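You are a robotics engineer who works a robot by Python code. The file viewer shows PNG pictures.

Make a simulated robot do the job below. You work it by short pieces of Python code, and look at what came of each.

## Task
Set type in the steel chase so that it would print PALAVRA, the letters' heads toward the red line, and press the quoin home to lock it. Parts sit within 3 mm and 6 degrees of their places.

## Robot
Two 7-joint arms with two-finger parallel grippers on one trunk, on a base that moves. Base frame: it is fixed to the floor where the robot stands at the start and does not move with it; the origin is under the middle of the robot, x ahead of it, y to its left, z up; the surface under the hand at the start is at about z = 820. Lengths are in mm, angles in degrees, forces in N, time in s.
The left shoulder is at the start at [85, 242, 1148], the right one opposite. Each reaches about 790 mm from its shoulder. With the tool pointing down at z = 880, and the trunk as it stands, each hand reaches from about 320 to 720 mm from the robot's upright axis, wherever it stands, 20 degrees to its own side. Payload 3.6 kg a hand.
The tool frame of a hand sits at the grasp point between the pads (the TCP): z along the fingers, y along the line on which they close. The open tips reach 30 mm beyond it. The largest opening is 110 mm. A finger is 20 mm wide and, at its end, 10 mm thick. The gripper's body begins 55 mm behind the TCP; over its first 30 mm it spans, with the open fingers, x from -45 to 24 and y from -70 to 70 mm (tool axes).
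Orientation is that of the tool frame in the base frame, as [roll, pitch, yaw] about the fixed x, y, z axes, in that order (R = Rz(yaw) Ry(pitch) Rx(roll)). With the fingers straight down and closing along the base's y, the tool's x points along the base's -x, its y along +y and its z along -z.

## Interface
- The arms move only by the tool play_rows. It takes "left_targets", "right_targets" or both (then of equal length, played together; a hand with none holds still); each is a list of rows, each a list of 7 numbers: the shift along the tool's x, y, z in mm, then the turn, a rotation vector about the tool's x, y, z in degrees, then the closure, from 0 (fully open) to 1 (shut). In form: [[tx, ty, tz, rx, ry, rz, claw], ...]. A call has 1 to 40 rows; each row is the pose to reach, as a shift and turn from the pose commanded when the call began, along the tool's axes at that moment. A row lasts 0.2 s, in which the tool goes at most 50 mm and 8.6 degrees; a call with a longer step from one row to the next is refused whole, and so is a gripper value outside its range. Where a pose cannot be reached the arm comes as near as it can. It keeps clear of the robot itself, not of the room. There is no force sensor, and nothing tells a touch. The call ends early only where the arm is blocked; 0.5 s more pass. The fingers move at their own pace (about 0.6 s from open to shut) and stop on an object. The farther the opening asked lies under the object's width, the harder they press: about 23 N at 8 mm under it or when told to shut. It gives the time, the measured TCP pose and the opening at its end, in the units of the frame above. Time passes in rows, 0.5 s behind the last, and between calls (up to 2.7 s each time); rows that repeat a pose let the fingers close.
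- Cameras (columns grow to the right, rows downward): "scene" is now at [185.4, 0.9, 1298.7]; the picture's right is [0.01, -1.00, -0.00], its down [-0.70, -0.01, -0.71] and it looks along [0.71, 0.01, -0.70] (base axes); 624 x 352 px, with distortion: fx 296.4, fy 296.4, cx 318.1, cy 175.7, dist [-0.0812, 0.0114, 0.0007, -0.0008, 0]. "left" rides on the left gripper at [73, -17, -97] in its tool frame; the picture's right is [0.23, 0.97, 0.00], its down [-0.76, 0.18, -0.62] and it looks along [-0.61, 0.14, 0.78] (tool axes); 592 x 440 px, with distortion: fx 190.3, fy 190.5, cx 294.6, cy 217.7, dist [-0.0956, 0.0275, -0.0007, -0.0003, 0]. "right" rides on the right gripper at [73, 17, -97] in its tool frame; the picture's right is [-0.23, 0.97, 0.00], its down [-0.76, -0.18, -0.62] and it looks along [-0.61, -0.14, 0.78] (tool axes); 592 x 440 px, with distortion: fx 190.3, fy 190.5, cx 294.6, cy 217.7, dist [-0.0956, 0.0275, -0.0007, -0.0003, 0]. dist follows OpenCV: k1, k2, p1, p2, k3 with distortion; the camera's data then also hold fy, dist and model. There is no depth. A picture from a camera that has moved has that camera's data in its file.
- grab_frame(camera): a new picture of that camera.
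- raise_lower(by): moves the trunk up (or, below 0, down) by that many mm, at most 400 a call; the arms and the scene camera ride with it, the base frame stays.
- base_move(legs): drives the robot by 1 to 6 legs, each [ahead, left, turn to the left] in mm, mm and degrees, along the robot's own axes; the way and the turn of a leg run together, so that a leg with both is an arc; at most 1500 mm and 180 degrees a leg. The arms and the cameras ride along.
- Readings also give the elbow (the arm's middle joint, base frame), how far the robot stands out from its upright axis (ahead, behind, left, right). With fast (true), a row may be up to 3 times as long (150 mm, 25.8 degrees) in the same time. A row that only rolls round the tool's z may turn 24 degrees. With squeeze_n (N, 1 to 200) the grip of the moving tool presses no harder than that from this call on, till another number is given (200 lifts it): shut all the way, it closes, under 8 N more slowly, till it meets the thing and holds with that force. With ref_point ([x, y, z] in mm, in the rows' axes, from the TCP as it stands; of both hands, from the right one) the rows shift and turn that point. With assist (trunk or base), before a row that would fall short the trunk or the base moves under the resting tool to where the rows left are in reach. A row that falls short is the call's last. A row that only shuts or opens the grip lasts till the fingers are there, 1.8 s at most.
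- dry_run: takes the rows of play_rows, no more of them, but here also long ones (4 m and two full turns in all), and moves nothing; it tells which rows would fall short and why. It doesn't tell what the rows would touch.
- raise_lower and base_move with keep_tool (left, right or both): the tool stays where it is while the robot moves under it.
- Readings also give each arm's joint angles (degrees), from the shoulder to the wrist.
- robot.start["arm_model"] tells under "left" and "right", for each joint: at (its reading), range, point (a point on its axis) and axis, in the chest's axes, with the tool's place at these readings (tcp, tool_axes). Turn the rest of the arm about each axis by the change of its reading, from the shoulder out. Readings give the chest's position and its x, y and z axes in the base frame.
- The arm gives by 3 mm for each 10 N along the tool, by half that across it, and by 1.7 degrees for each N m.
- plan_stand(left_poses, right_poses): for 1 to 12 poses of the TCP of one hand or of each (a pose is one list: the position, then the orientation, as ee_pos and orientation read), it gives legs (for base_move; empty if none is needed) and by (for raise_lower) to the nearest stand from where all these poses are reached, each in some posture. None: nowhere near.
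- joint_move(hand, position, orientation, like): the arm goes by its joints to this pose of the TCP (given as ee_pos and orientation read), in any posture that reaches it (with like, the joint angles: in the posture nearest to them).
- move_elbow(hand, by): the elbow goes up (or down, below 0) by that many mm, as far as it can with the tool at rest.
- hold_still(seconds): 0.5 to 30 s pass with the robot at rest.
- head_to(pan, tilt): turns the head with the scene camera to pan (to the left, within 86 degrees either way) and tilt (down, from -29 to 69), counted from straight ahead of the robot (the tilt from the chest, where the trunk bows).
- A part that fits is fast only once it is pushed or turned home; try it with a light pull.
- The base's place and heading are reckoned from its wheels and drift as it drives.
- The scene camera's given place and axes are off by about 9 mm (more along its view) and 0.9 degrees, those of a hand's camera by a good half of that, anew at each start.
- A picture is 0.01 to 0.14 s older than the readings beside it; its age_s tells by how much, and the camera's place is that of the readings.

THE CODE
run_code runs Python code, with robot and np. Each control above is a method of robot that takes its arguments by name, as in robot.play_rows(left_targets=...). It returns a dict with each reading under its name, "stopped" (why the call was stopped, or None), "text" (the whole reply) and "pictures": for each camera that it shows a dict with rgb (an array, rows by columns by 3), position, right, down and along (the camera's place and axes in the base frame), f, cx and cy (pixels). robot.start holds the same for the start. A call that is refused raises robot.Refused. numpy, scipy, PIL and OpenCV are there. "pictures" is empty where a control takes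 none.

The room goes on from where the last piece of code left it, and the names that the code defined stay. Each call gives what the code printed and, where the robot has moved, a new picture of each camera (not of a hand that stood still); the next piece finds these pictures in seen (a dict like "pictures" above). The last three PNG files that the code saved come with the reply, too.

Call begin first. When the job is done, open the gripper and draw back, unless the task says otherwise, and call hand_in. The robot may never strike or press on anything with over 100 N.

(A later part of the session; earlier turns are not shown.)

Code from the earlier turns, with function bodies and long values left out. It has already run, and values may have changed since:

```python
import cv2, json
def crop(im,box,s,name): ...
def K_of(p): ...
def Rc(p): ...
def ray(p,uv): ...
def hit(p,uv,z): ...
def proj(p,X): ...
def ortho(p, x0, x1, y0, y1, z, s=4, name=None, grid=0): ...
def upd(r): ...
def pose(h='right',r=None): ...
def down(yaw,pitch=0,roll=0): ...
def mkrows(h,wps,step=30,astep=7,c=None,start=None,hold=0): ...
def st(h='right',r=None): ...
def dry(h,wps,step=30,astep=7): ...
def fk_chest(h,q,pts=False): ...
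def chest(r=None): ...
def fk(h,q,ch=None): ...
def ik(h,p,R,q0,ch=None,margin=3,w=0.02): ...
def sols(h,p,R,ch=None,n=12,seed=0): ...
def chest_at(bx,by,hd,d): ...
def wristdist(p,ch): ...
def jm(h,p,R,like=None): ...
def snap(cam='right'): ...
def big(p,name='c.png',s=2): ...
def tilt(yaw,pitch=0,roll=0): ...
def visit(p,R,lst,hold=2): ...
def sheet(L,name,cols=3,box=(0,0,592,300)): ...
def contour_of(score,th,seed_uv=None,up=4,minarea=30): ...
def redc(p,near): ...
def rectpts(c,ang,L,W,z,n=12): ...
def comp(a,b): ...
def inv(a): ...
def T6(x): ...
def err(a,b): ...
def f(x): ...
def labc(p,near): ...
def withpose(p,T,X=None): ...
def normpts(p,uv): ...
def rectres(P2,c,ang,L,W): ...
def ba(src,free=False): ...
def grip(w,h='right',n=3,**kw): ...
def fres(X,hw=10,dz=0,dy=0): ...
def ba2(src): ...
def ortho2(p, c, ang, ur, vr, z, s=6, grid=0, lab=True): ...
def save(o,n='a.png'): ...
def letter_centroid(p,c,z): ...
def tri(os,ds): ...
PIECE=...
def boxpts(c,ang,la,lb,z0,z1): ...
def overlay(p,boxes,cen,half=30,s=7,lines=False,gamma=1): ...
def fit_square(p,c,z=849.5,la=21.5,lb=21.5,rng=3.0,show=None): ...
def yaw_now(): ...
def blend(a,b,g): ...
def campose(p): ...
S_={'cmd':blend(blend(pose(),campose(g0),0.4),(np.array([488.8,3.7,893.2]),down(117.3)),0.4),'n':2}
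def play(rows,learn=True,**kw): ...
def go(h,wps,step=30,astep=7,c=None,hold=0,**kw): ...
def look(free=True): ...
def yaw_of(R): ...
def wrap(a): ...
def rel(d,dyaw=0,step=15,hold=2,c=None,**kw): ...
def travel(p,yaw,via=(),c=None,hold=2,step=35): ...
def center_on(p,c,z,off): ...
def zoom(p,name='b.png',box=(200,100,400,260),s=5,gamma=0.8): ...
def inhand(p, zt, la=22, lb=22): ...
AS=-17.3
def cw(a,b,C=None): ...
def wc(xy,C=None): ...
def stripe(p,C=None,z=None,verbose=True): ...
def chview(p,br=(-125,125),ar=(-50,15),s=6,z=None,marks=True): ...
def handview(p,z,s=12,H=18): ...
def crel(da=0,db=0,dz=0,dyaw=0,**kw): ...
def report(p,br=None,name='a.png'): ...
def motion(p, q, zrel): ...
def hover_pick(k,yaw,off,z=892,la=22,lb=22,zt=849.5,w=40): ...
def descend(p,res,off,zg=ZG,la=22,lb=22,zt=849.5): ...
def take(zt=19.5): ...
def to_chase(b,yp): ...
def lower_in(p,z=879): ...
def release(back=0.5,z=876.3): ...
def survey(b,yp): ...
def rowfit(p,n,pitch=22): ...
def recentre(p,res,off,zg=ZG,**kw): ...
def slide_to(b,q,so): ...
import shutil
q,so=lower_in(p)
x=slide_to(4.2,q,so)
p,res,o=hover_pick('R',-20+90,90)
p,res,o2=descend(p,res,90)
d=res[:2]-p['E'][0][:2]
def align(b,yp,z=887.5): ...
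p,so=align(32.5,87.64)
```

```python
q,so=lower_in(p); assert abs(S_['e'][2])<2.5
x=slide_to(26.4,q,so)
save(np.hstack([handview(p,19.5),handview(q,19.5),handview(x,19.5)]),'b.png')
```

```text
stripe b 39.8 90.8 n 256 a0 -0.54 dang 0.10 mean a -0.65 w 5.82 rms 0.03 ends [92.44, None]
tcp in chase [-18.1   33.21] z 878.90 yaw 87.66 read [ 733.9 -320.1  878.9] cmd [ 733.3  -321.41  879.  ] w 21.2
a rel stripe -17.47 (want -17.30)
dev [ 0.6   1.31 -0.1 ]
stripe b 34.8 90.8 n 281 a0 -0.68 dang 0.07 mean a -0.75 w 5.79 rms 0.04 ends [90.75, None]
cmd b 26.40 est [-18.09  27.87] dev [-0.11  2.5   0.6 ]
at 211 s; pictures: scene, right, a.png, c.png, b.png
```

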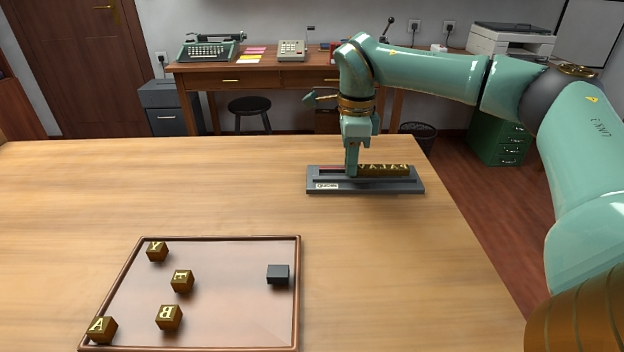

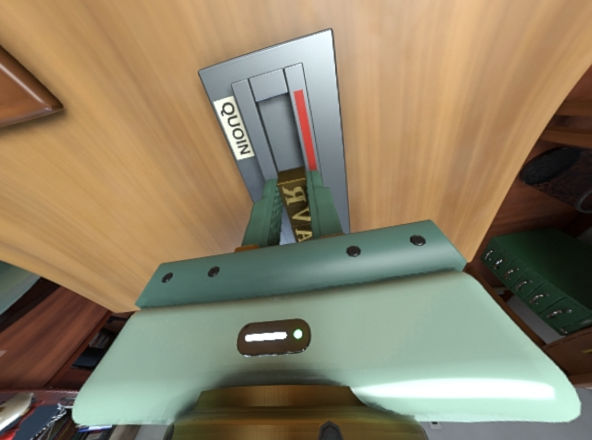

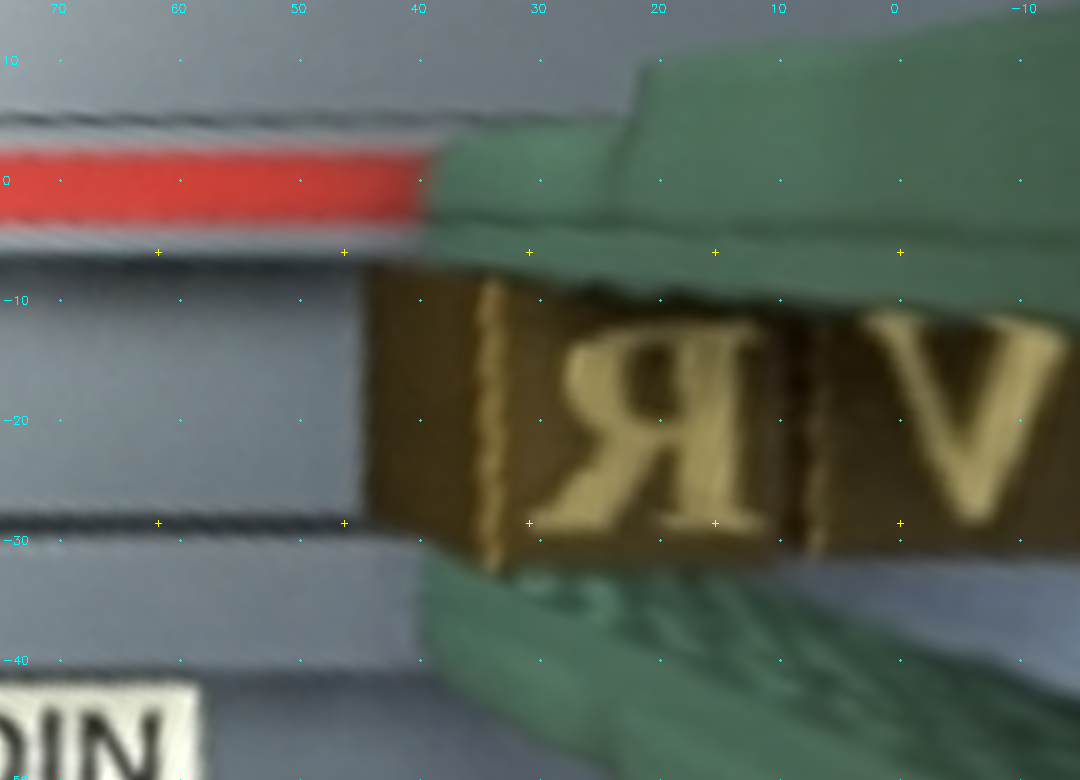

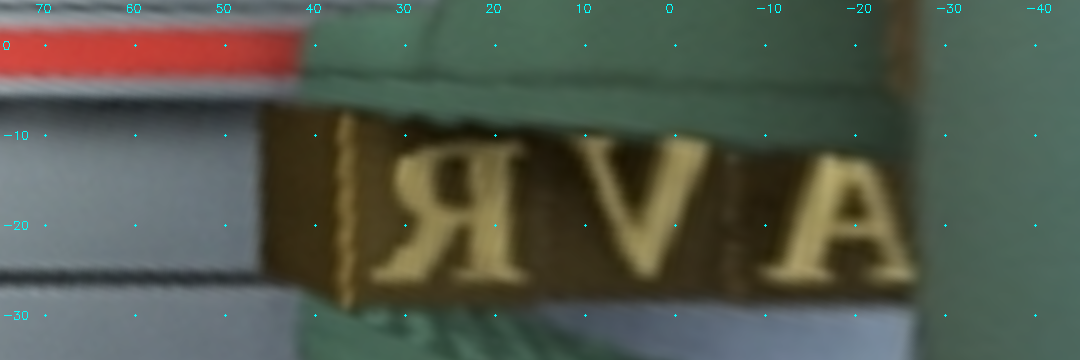

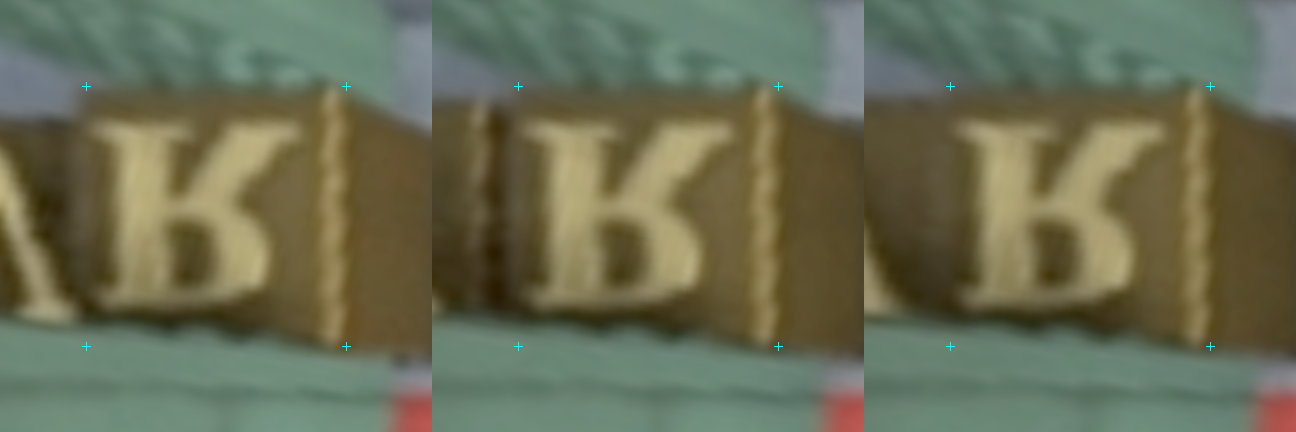

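```python
release(1.8); p=survey(20,87.64); rowfit(p,6); shutil.copy('a.png','c.png')
p,res,o=hover_pick('A1',0.5+90,90,w=36)
save(o); zoom(p);
```

```text
stripe b 11.0 90.8 n 400 a0 -0.19 dang 0.12 mean a -0.30 w 5.67 rms 0.05 ends [92.06, None]
0 [-15.3  -80.59] 2.9
1 [-14.72 -58.28] -0.2
2 [-14.37 -36.47] -1.5
3 [-17.22 -14.71] -0.4
4 [-17.23   4.94] -0.5
5 [-17.1   28.62] -0.0
prior (411.9, 19.9, 0.5) fit [410.33  22.32   0.63] E [411.79  20.27 893.14]
at 218 s; pictures: scene, right, c.png, a.png, b.png
```

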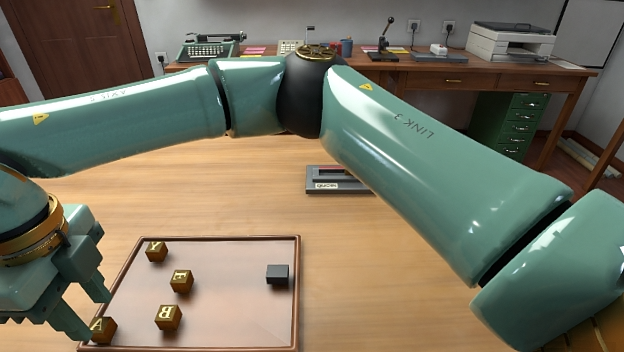

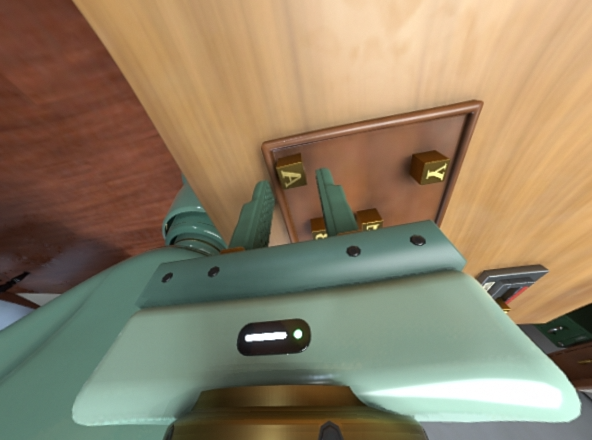

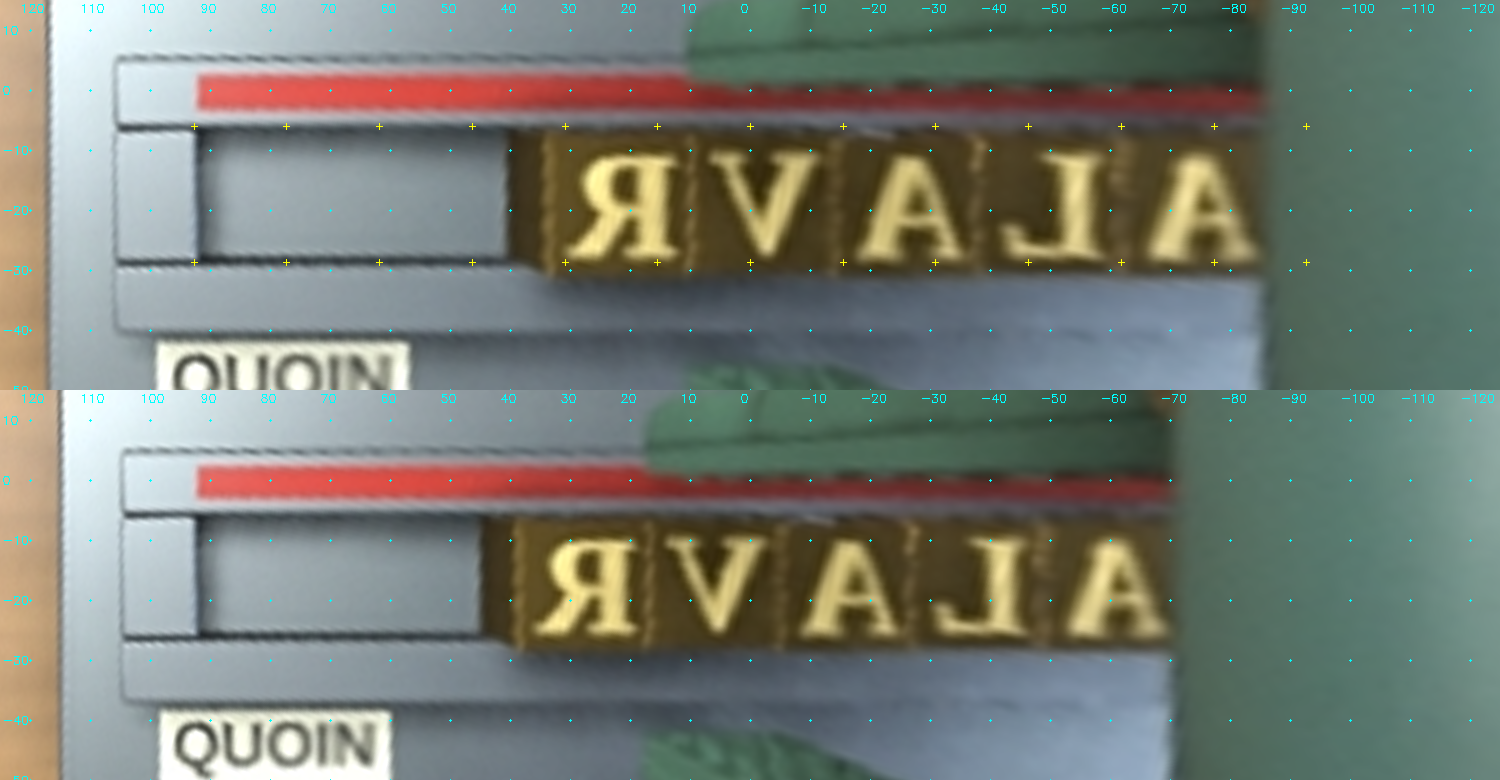

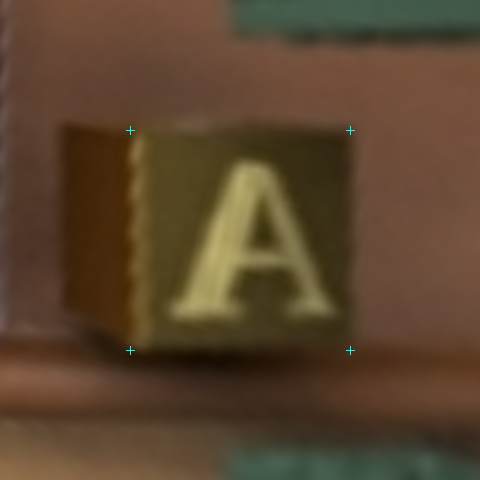

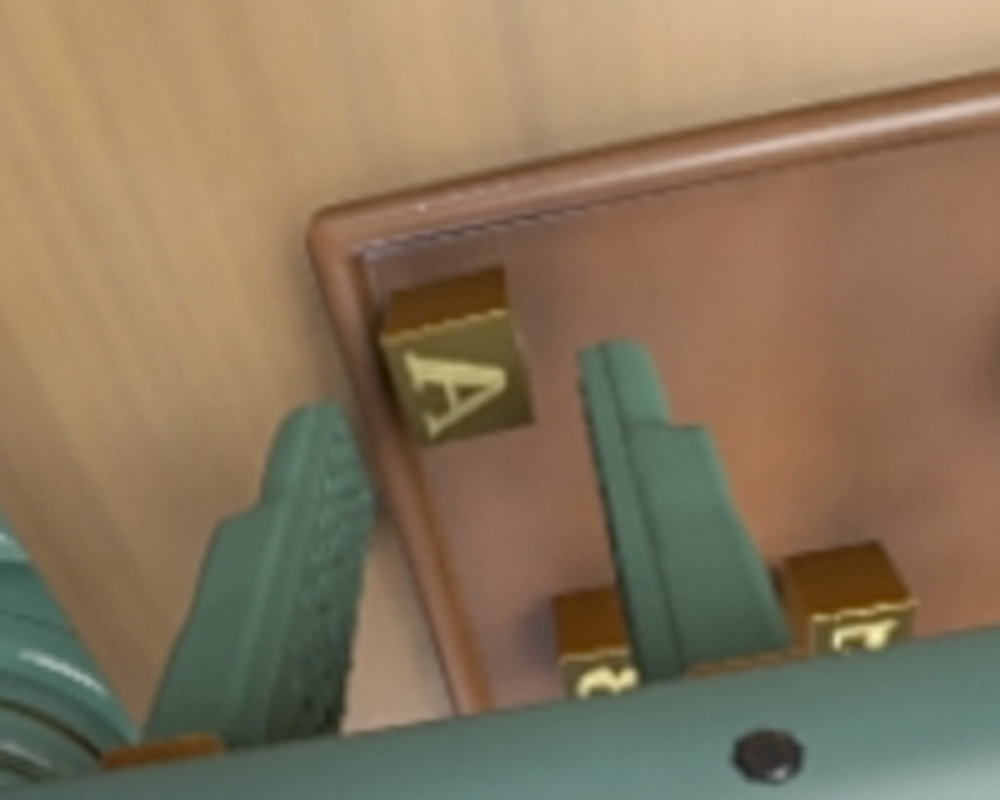

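```python
p,res,o2=descend(p,res,90); print(S_['e'])
assert abs(S_['e'][2])<2.2 and np.linalg.norm(res[:2]-p['E'][0][:2])<2.5
d=res[:2]-p['E'][0][:2]
if np.linalg.norm(d)>0.7: rel([*(0.7*d),0],learn=False,hold=1)
take()
p,so=to_chase(55,87.64)
save(chview(p),'c.png')
assert abs(so['k'][1])<2 and abs(so['k'][0])<0.01 and abs(so['ends'][0]-92.5)<2
p,so=align(55,87.64)
save(np.hstack([handview(p,19.5),handview(p,40)]),'b.png')
```

```text
low fit [410.29  21.5    0.62] E [410.06  21.77 869.05] in tool [-0.26  0.2  19.55] dyaw 0.08
[-0.93 -0.9   0.   -0.1  -0.1  -0.15]
width 21.2
width 21.2
stripe b 44.0 90.8 n 235 a0 -1.46 dang -0.01 mean a -1.46 w 5.78 rms 0.04 ends [92.21, None]
stripe b 59.2 90.8 n 159 a0 -0.69 dang 0.16 mean a -0.90 w 5.74 rms 0.03 ends [92.22, None]
tcp in chase [-17.08  55.99] z 886.58 yaw 87.61 read [ 735.6 -297.8  885.9] cmd [ 735.44 -298.97  887.27] w 21.2
a rel stripe -16.19 (want -17.30)
stripe b 59.2 90.8 n 159 a0 -1.07 dang 0.16 mean a -1.28 w 5.74 rms 0.03 ends [92.25, None]
tcp in chase [-17.44  55.94] z 886.60 yaw 87.61 read [ 735.6 -297.9  885.9] cmd [ 734.61 -298.94  887.27] w 21.2
a rel stripe -16.17 (want -17.30)
stripe b 59.0 90.8 n 160 a0 -0.09 dang 0.22 mean a -0.38 w 5.74 rms 0.06 ends [91.77, None]
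tcp in chase [-18.29  55.3 ] z 886.87 yaw 87.62 read [ 735.1 -298.5  886.9] cmd [ 733.76 -298.91  887.27] w 21.2
a rel stripe -17.92 (want -17.30)
stripe b 58.6 90.8 n 162 a0 -0.19 dang 0.17 mean a -0.41 w 5.76 rms 0.03 ends [91.66, None]
tcp in chase [-17.8  55.6] z 887.06 yaw 87.61 read [ 735.6 -298.2  886.9] cmd [ 734.23 -298.92  887.27] w 21.2
a rel stripe -17.40 (want -17.30)
at 230 s; pictures: scene, right, c.png, a.png, b.png
```

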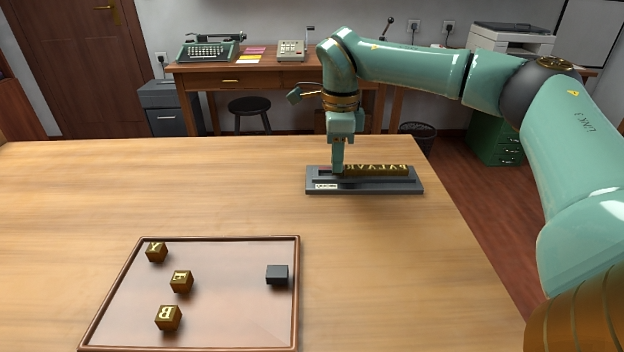

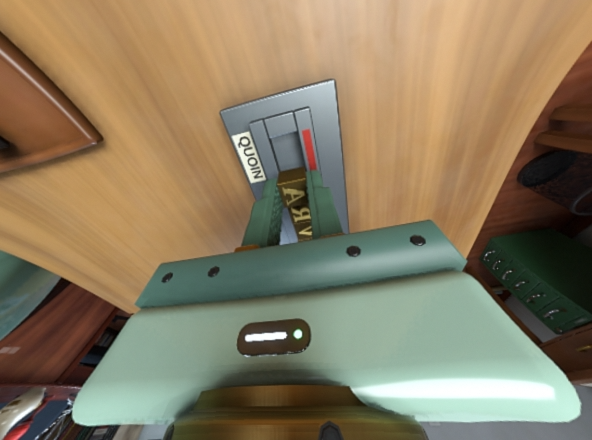

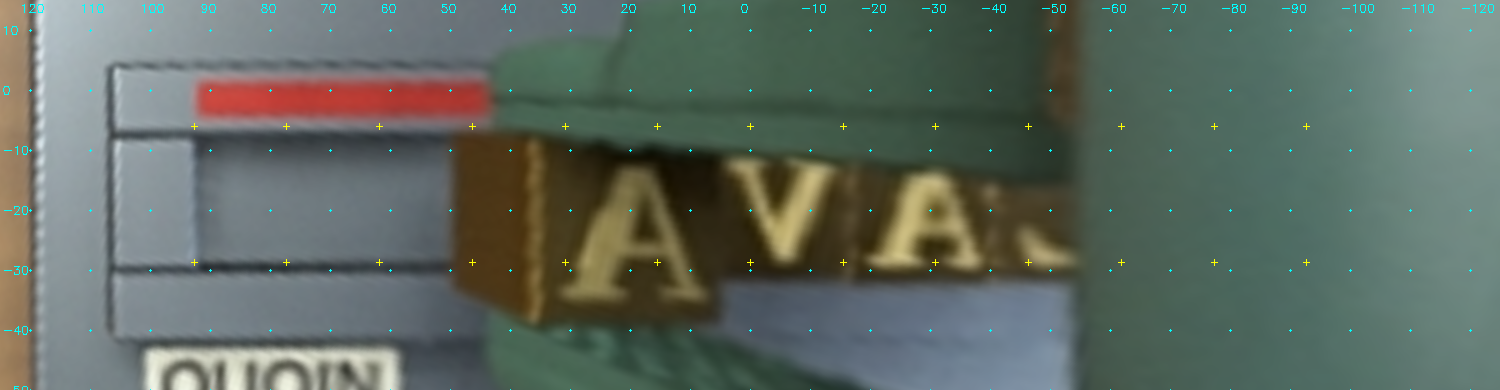

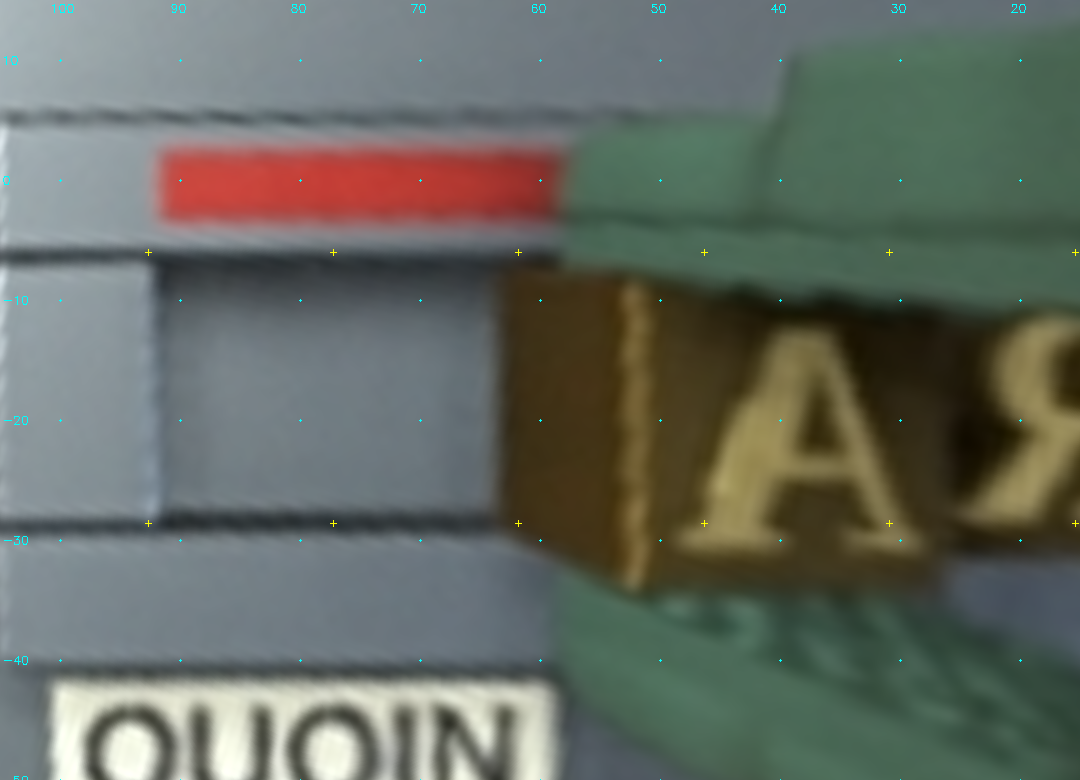

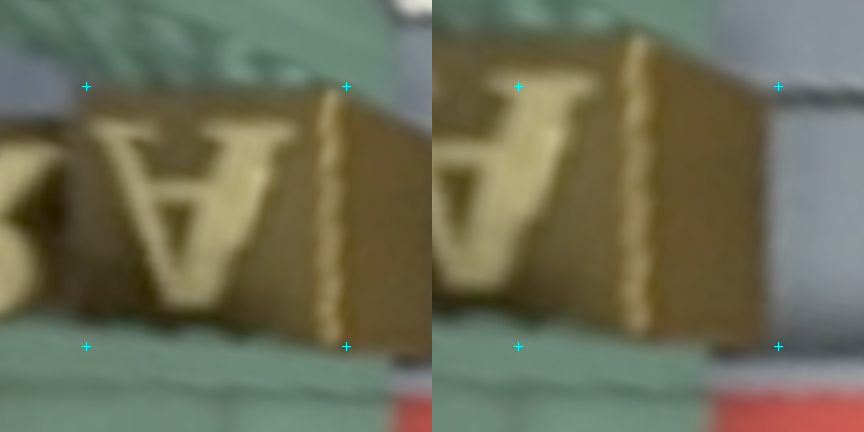

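```python
q,so=lower_in(p); assert abs(S_['e'][2])<2.5
x=slide_to(48.7,q,so)
save(np.hstack([handview(p,19.5),handview(q,19.5),handview(x,19.5)]),'b.png')
```

```text
stripe b 61.8 90.8 n 146 a0 -1.18 dang 0.07 mean a -1.28 w 5.81 rms 0.03 ends [91.72, None]
tcp in chase [-18.09  55.46] z 879.23 yaw 87.60 read [ 734.9 -298.5  879.8] cmd [ 734.23 -298.92  879.  ] w 21.2
a rel stripe -16.81 (want -17.30)
dev [0.67 0.42 0.8 ]
stripe b 57.2 90.8 n 169 a0 -0.98 dang 0.17 mean a -1.20 w 5.75 rms 0.05 ends [90.81, None]
cmd b 48.70 est [-18.68  50.02] dev [ 0.54  2.4  -0.6 ]
at 232 s; pictures: scene, right, a.png, c.png, b.png
```

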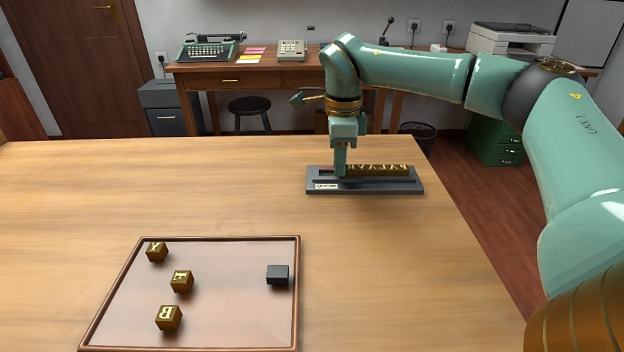

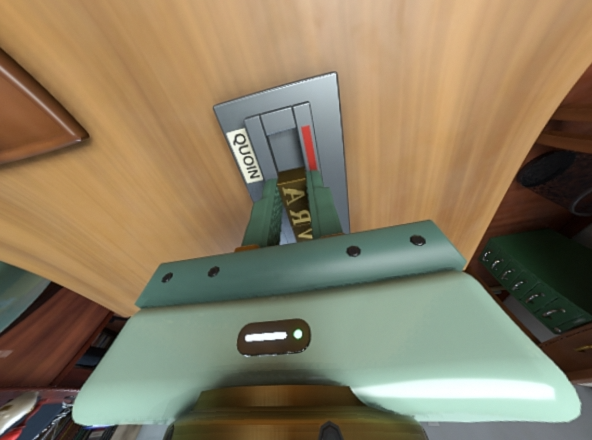

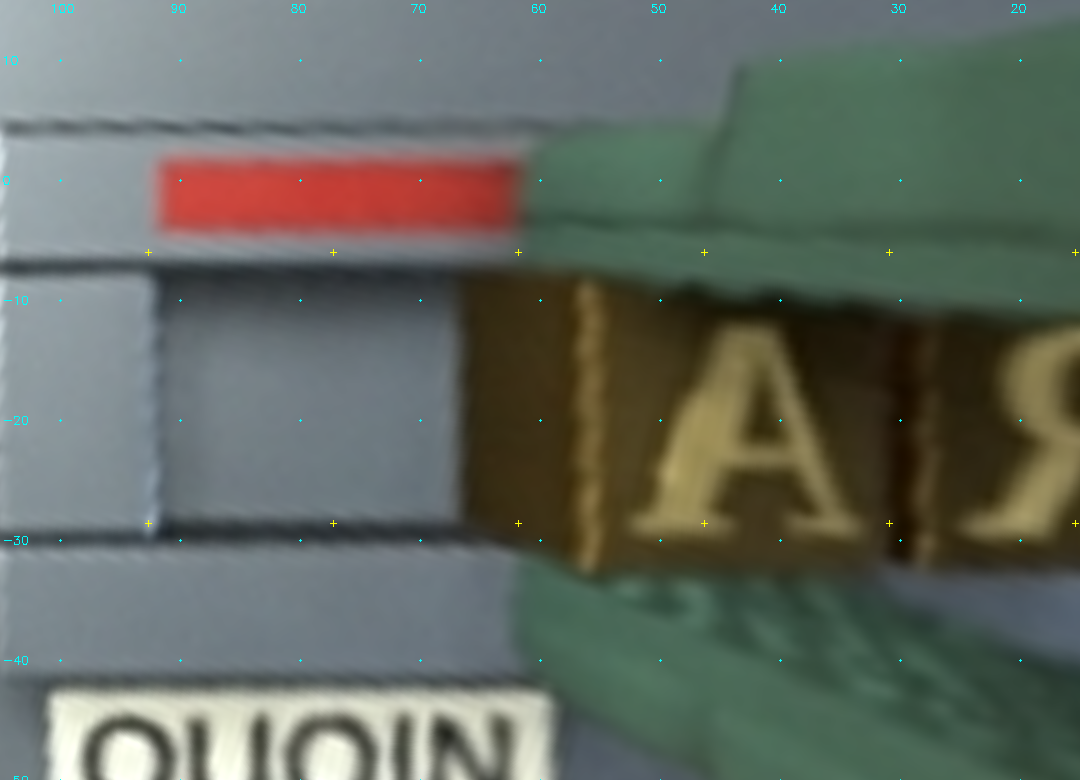

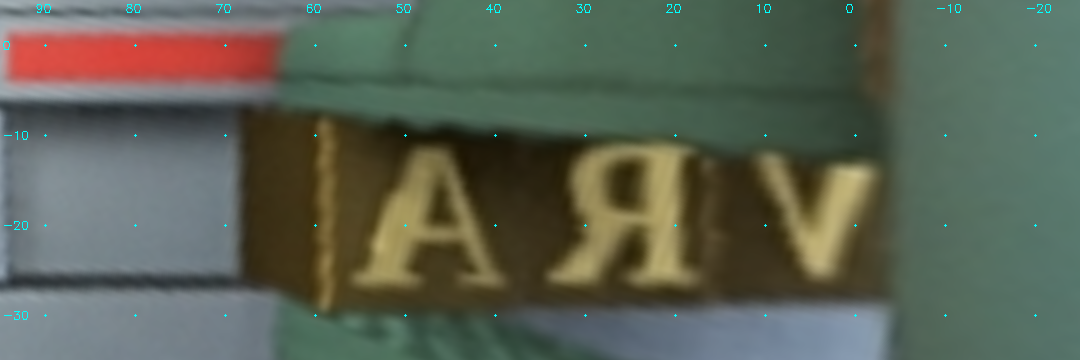

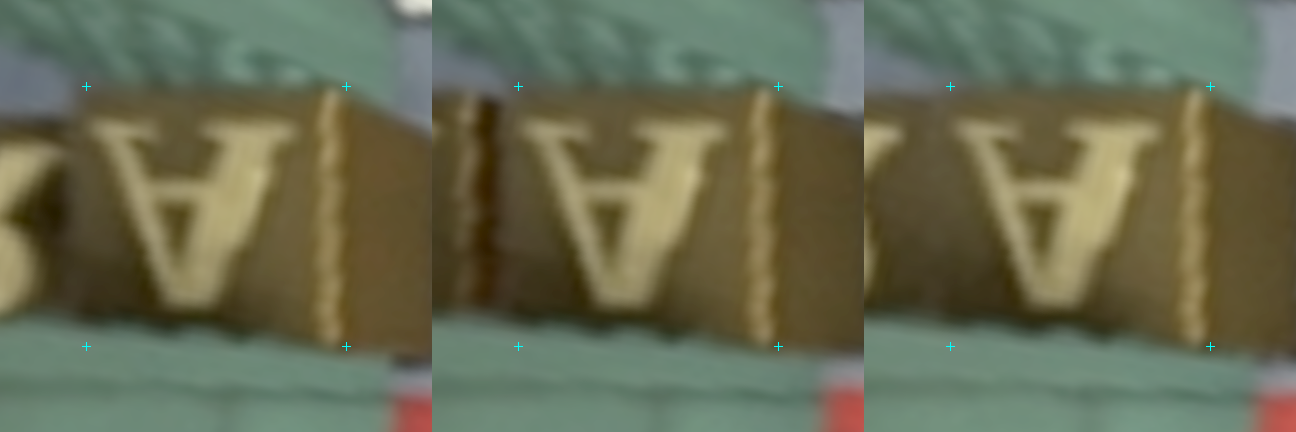

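```python
release(1.8); travel([*cw(AS,0),905],87.64); p=look(); stripe(p); GAPV=p
save(np.vstack([chview(p,(30,115),(-45,10),12),chview(p,(30,115),(-45,10),12,z=857,marks=False)]),'c.png')
QV=[]
c=PIECE['Q']
travel([c[0],c[1]-55,920],88.3,hold=0); travel([c[0]-17,c[1]-60,895],88.3); QV.append(look())
travel([c[0],c[1],895],88.3); QV.append(look())
travel([c[0]-5,c[1],895],10); QV.append(look())
def gm(o,g=.6): return (255*(o/255.)**g).astype(np.uint8)
save(np.hstack([gm(ortho2(x,c,c[2],(-28,28),(-28,28),849.5,10,5)) for x in QV]))
```

```text
stripe b -4.4 90.8 n 477 a0 0.26 dang 0.14 mean a 0.16 w 5.57 rms 0.06 ends [91.47, None]
at 242 s; pictures: scene, right, c.png, a.png
```

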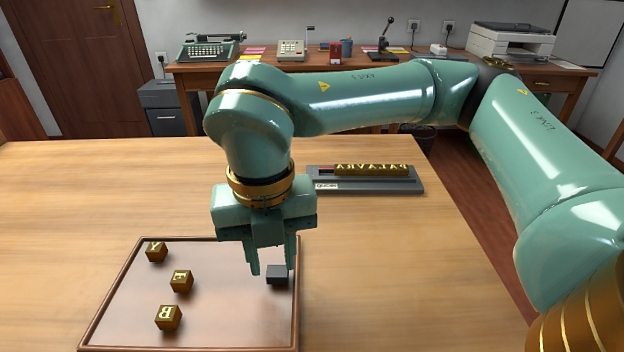

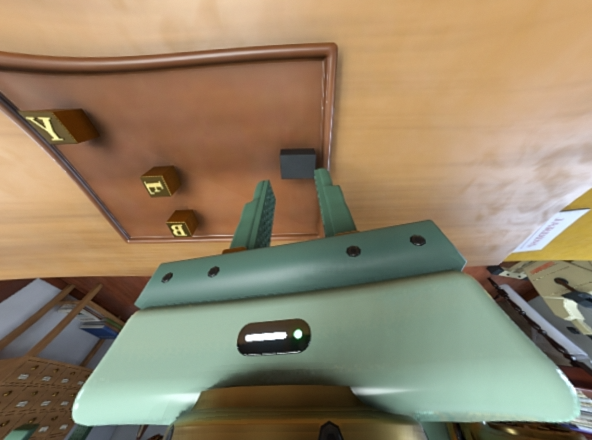

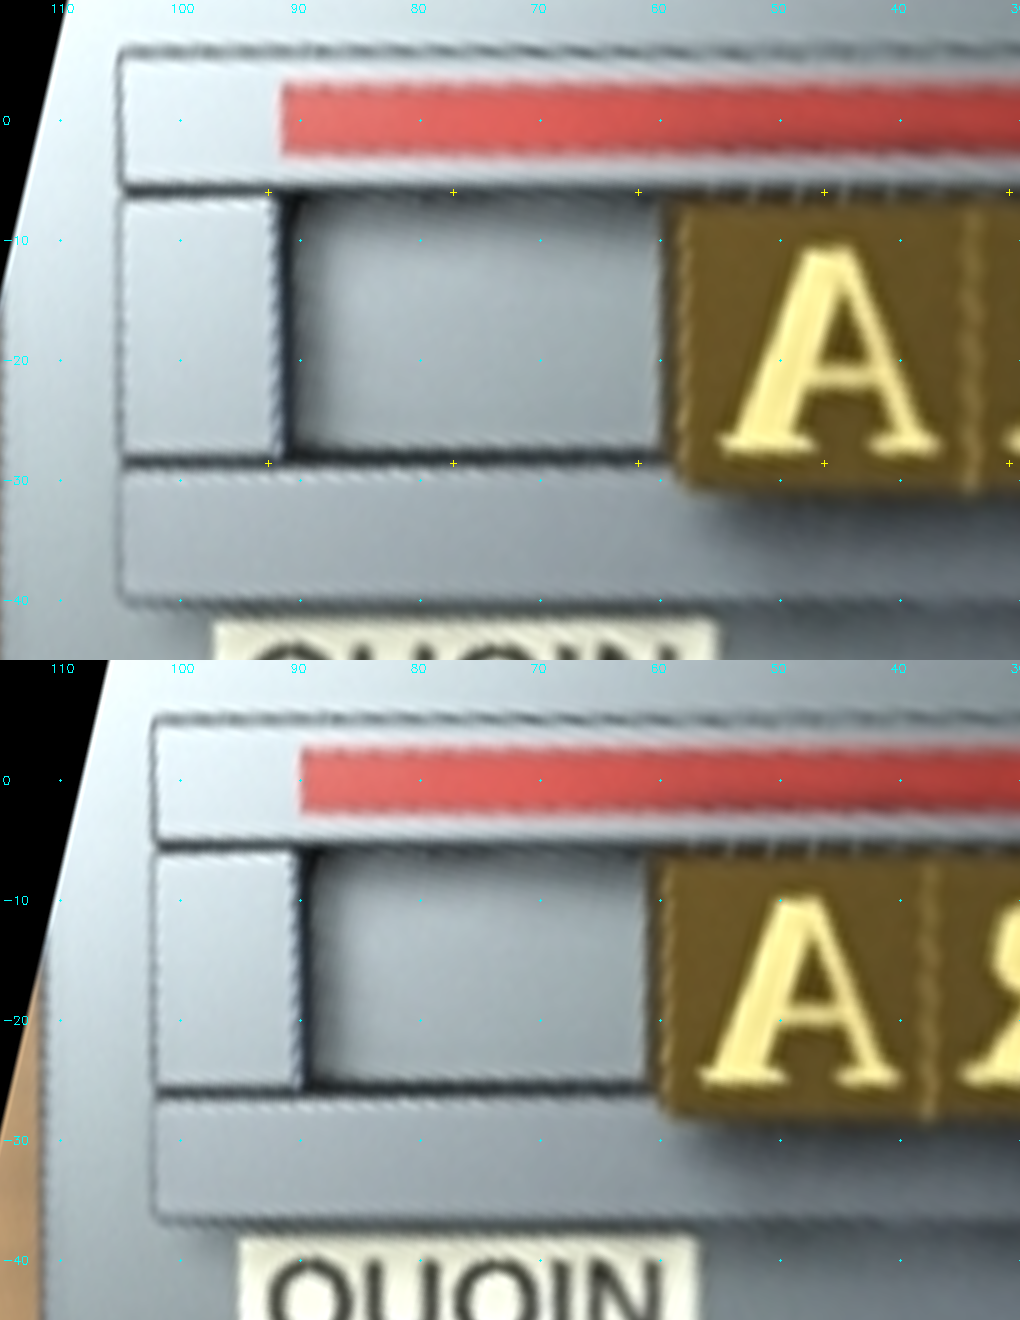

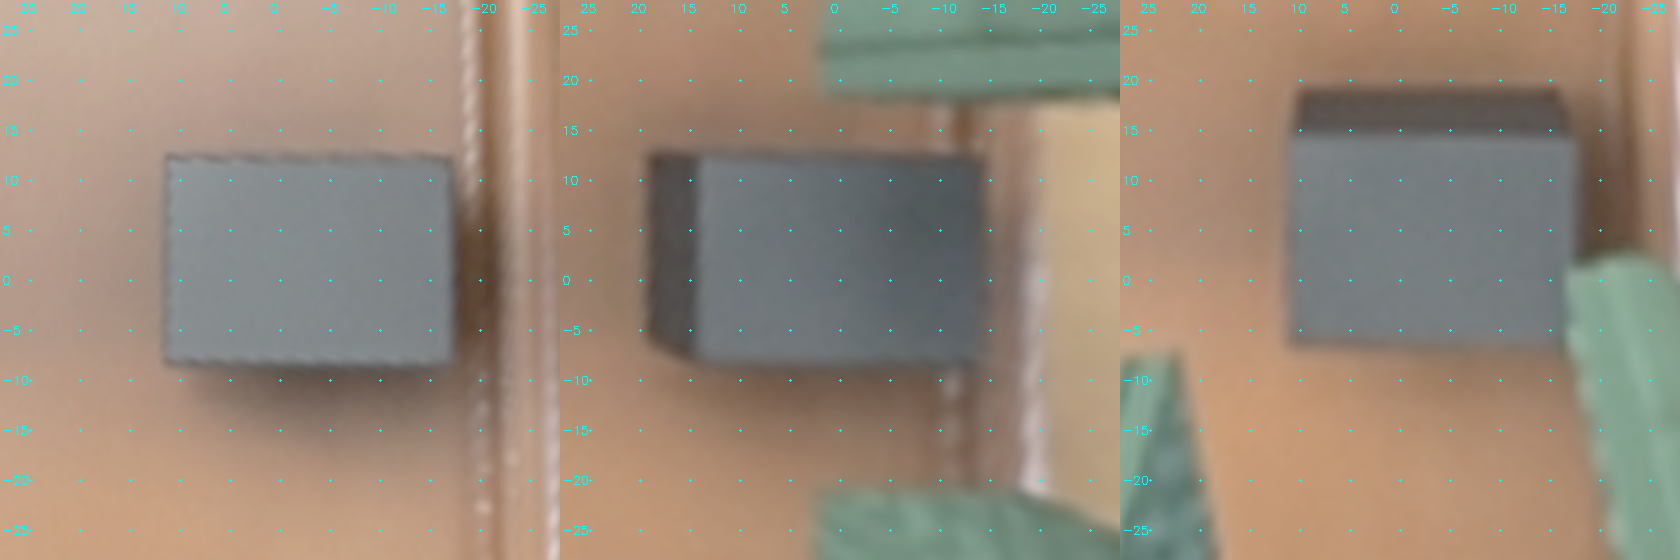

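```python
c=PIECE['Q']; t=np.radians(c[2])
def qw(px,py): 
    a=28-py/10; b=28-px/10
    return np.array([c[0]+a*np.cos(t)-b*np.sin(t),c[1]+a*np.sin(t)+b*np.cos(t),849.5])
cor={'TL':[(165,154),(697-560,152),(1288-1120,133)],'TR':[(454,157),(985-560,155),(1578-1120,137)],'BL':[(164,363),(697-560,361),(1286-1120,346)],'BR':[(455,367),(984-560,364),None]}
QC={}
for k,L in cor.items():
    os=[QV[i]['position'] for i,x in enumerate(L) if x]; ds=[qw(*x)-QV[i]['position'] for i,x in enumerate(L) if x]
    QC[k],e=tri(os,ds); print(k,QC[k],e)
zq=np.mean([v[2] for v in QC.values()]); cq=np.mean(list(QC.values()),0); print(cq,np.linalg.norm(QC['TL']-QC['TR']),np.linalg.norm(QC['TL']-QC['BL']))
# side heights
for i,top,bot in((1,(697-560,256),(648-560,245)),(2,(1433-1120,135),(1428-1120,90))):
    o_=QV[i]['position']; T=o_+(qw(*top)-o_)*(zq-o_[2])/(849.5-o_[2]); d=qw(*bot)-o_
    k=np.dot(T[:2]-o_[:2],d[:2])/np.dot(d[:2],d[:2]); print('bottom z',(o_+k*d)[2])
```

```text
TL [ 501.56 -177.97  843.53] [0.4, 0.3, 0.2]
TR [ 500.32 -208.02  843.51] [0.4, 0.3, 0.3]
BL [ 479.87 -177.16  844.16] [0.4, 0.3, 0.3]
BR [ 478.45 -207.92  841.86] [0.2, 0.2]
[ 490.05 -192.76  843.27] 30.075248485406163 21.71717686099863
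bottom z 829.1197491370555
bottom z 829.3042180390789
at 242 s; pictures: none, as the robot has not moved
```

```python
PIECE['Q']=(490.05,-192.7,-2.0)
assert travel([490.05,-192.7,890],88,c=1-36/110)
p=look()
rel([490.05-S_['cmd'][0][0],-192.7-S_['cmd'][0][1],866.5-S_['cmd'][0][2]]); st()
p=look()
def handq(p,z,s=12,H=22):
    q=withpose(p,(np.zeros(3),down(0)))
    o=ortho2(q,(0,0),-90,(-H,H),(-H,H),-z,s,5); o=gm(o,.6)
    for sa in(1,-1):
        for sb in(1,-1): cv2.drawMarker(o,(int(round((H-sb*15)*s)),int(round((H-sa*10.85)*s))),(255,255,0),cv2.MARKER_CROSS,9,1)
    return o
print(p['E'][0]); save(np.hstack([handq(p,p['E'][0][2]-843.3),handq(p,p['E'][0][2]-829.3)]))
```

```text
right [489.7, -192.5, 864.8] [-180.0, 0.0, 88.0] w 35.6 q [117.7, 56.2, -98.6, 128.8, -118.6, 104.7, -7.8] elb [574.7, -468.4, 1070.1] chest [95.7, -244.2, 1048.1] t 246.3
[ 489.72 -192.63  865.47]
at 246 s; pictures: scene, right, a.png
```

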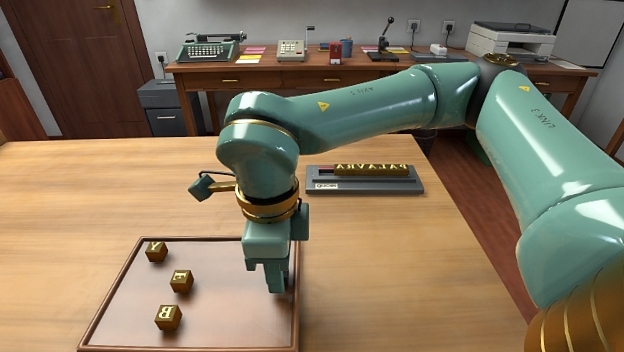

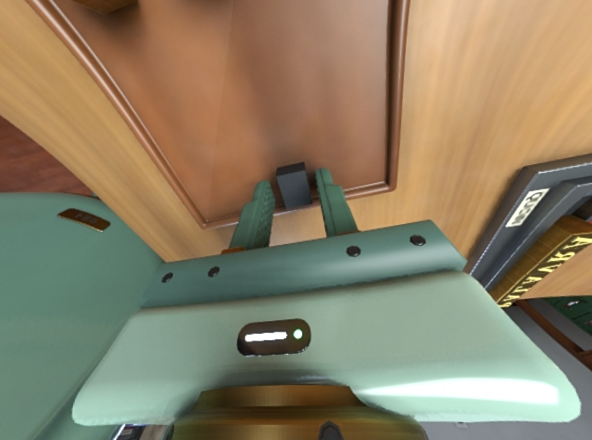

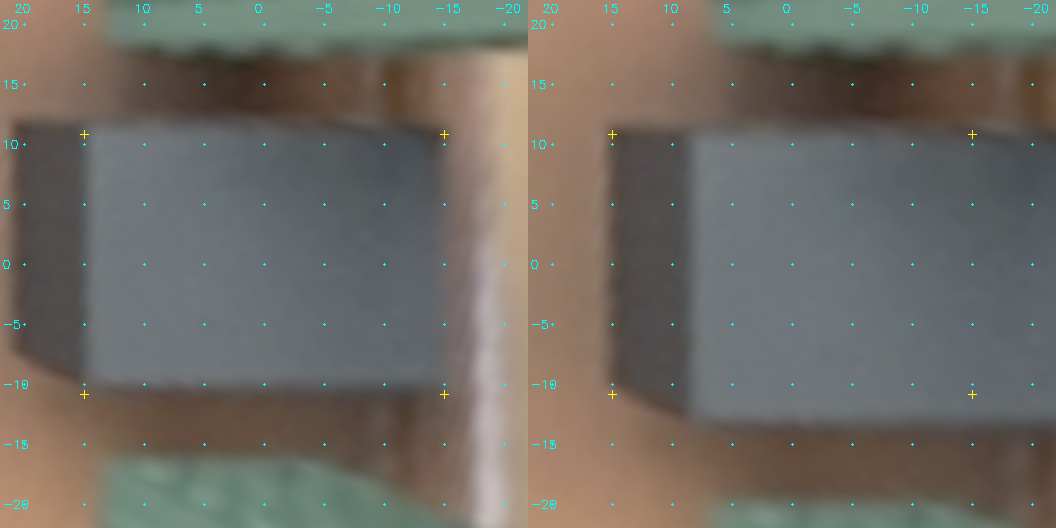

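```python
rel([0.7,0,0.5],learn=False,hold=2)
pq=look(); print(pq['E'][0])
take()
p,so=to_chase(76.5,87.64)
save(chview(p,(10,125),s=10),'c.png')
save(np.hstack([handq(p,23),handq(p,37)]),'b.png')
```

```text
[ 491.57 -191.87  866.22]
width 21.2
width 21.2
stripe b 65.0 90.8 n 130 a0 -0.83 dang -0.05 mean a -0.76 w 5.76 rms 0.04 ends [92.57, None]
at 254 s; pictures: scene, right, c.png, b.png
```

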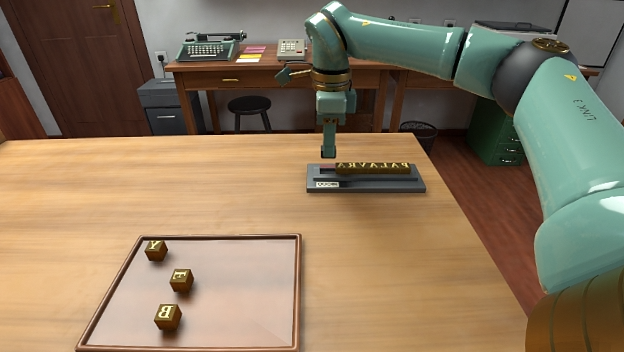

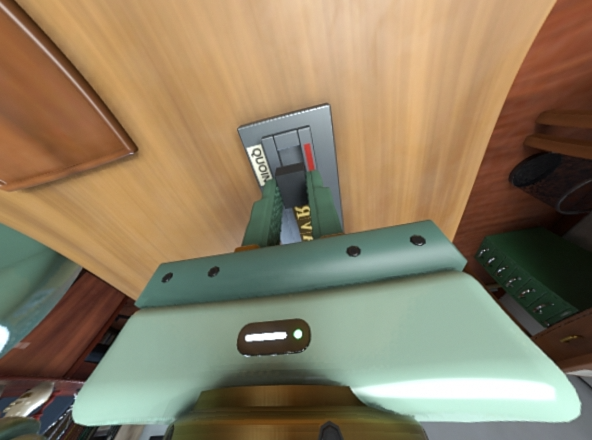

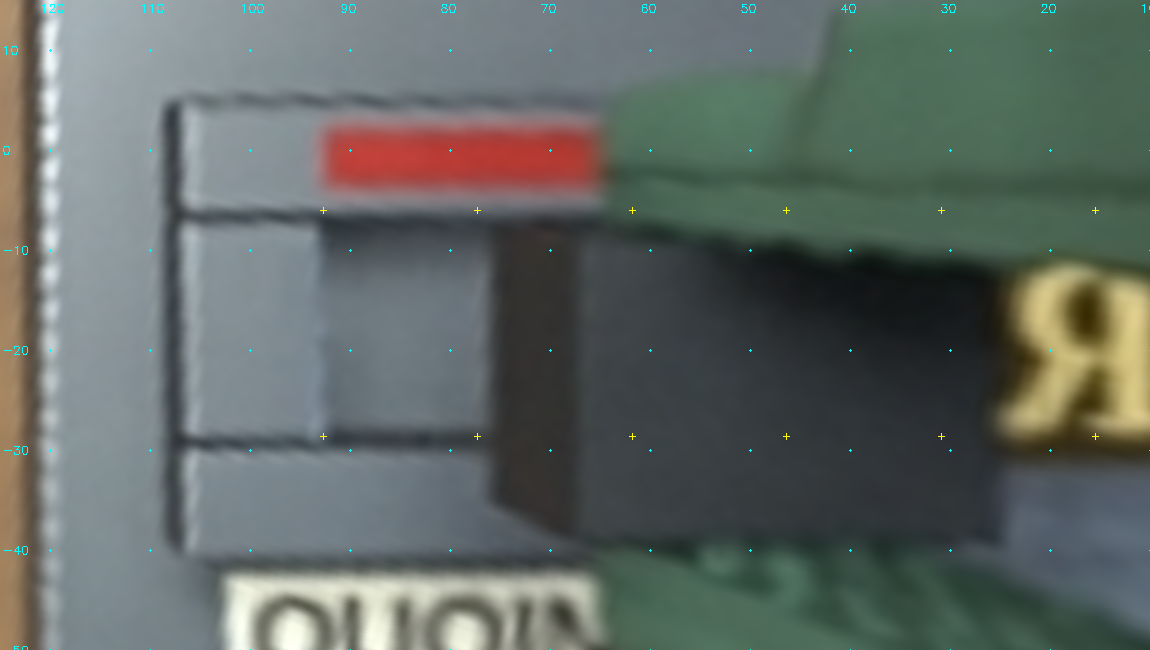

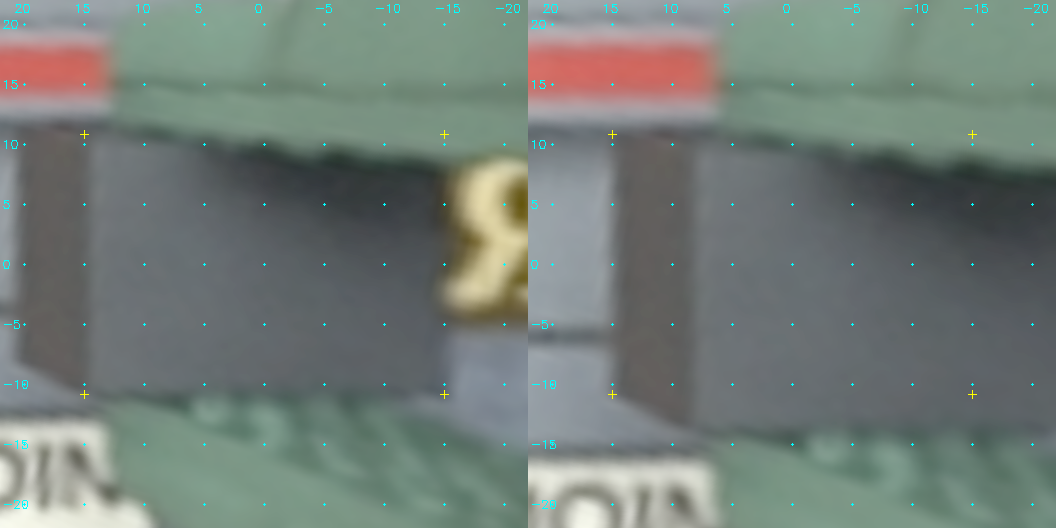

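```python
assert travel([*cw(AS-0.9,77.6),901],87.64,step=10)
p=look(); so=report(p); db=so['ends'][0]-wc(p['E'][0])[1]; print('end - tcp',db)
crel(AS-so['a'],np.clip(db-14.3,-2,2),0,learn=False)
p=look(); so=report(p); db=so['ends'][0]-wc(p['E'][0])[1]; print('end - tcp',db)
assert db<15.2
crel(0,0,883.5-S_['cmd'][0][2],step=3,learn=False)
p=look(); so=report(p,(40,115)); db=so['ends'][0]-wc(p['E'][0])[1]; print('end - tcp',db,S_['e'])
save(np.hstack([handq(p,23),handq(p,37)]),'b.png')
```

```text
stripe b 73.8 90.8 n 86 a0 -0.17 dang 0.37 mean a -0.69 w 5.66 rms 0.03 ends [92.8, None]
tcp in chase [-17.58  77.57] z 901.34 yaw 87.56 read [ 736.2 -276.1  901.8] cmd [ 735.55 -276.49  901.11] w 21.2
a rel stripe -16.89 (want -17.30)
end - tcp 15.229603188142747
stripe b 74.8 90.8 n 81 a0 -0.04 dang 0.61 mean a -0.92 w 5.69 rms 0.04 ends [92.17, None]
tcp in chase [-18.09  78.44] z 901.21 yaw 87.59 read [ 735.5 -276.3  900.9] cmd [ 735.18 -275.54  901.11] w 21.2
a rel stripe -17.17 (want -17.30)
end - tcp 13.729696379690338
stripe b 83.4 90.8 n 38 a0 -0.15 dang 0.31 mean a -0.62 w 5.52 rms 0.02 ends [92.74, None]
tcp in chase [-17.9   79.09] z 883.71 yaw 87.59 read [ 735.7 -274.6  884.2] cmd [ 735.18 -275.54  883.5 ] w 21.2
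a rel stripe -17.28 (want -17.30)
end - tcp 13.654929997628216 [ 0.52  0.94  0.7   0.2  -0.11 -0.12]
at 257 s; pictures: scene, right, a.png, b.png
```

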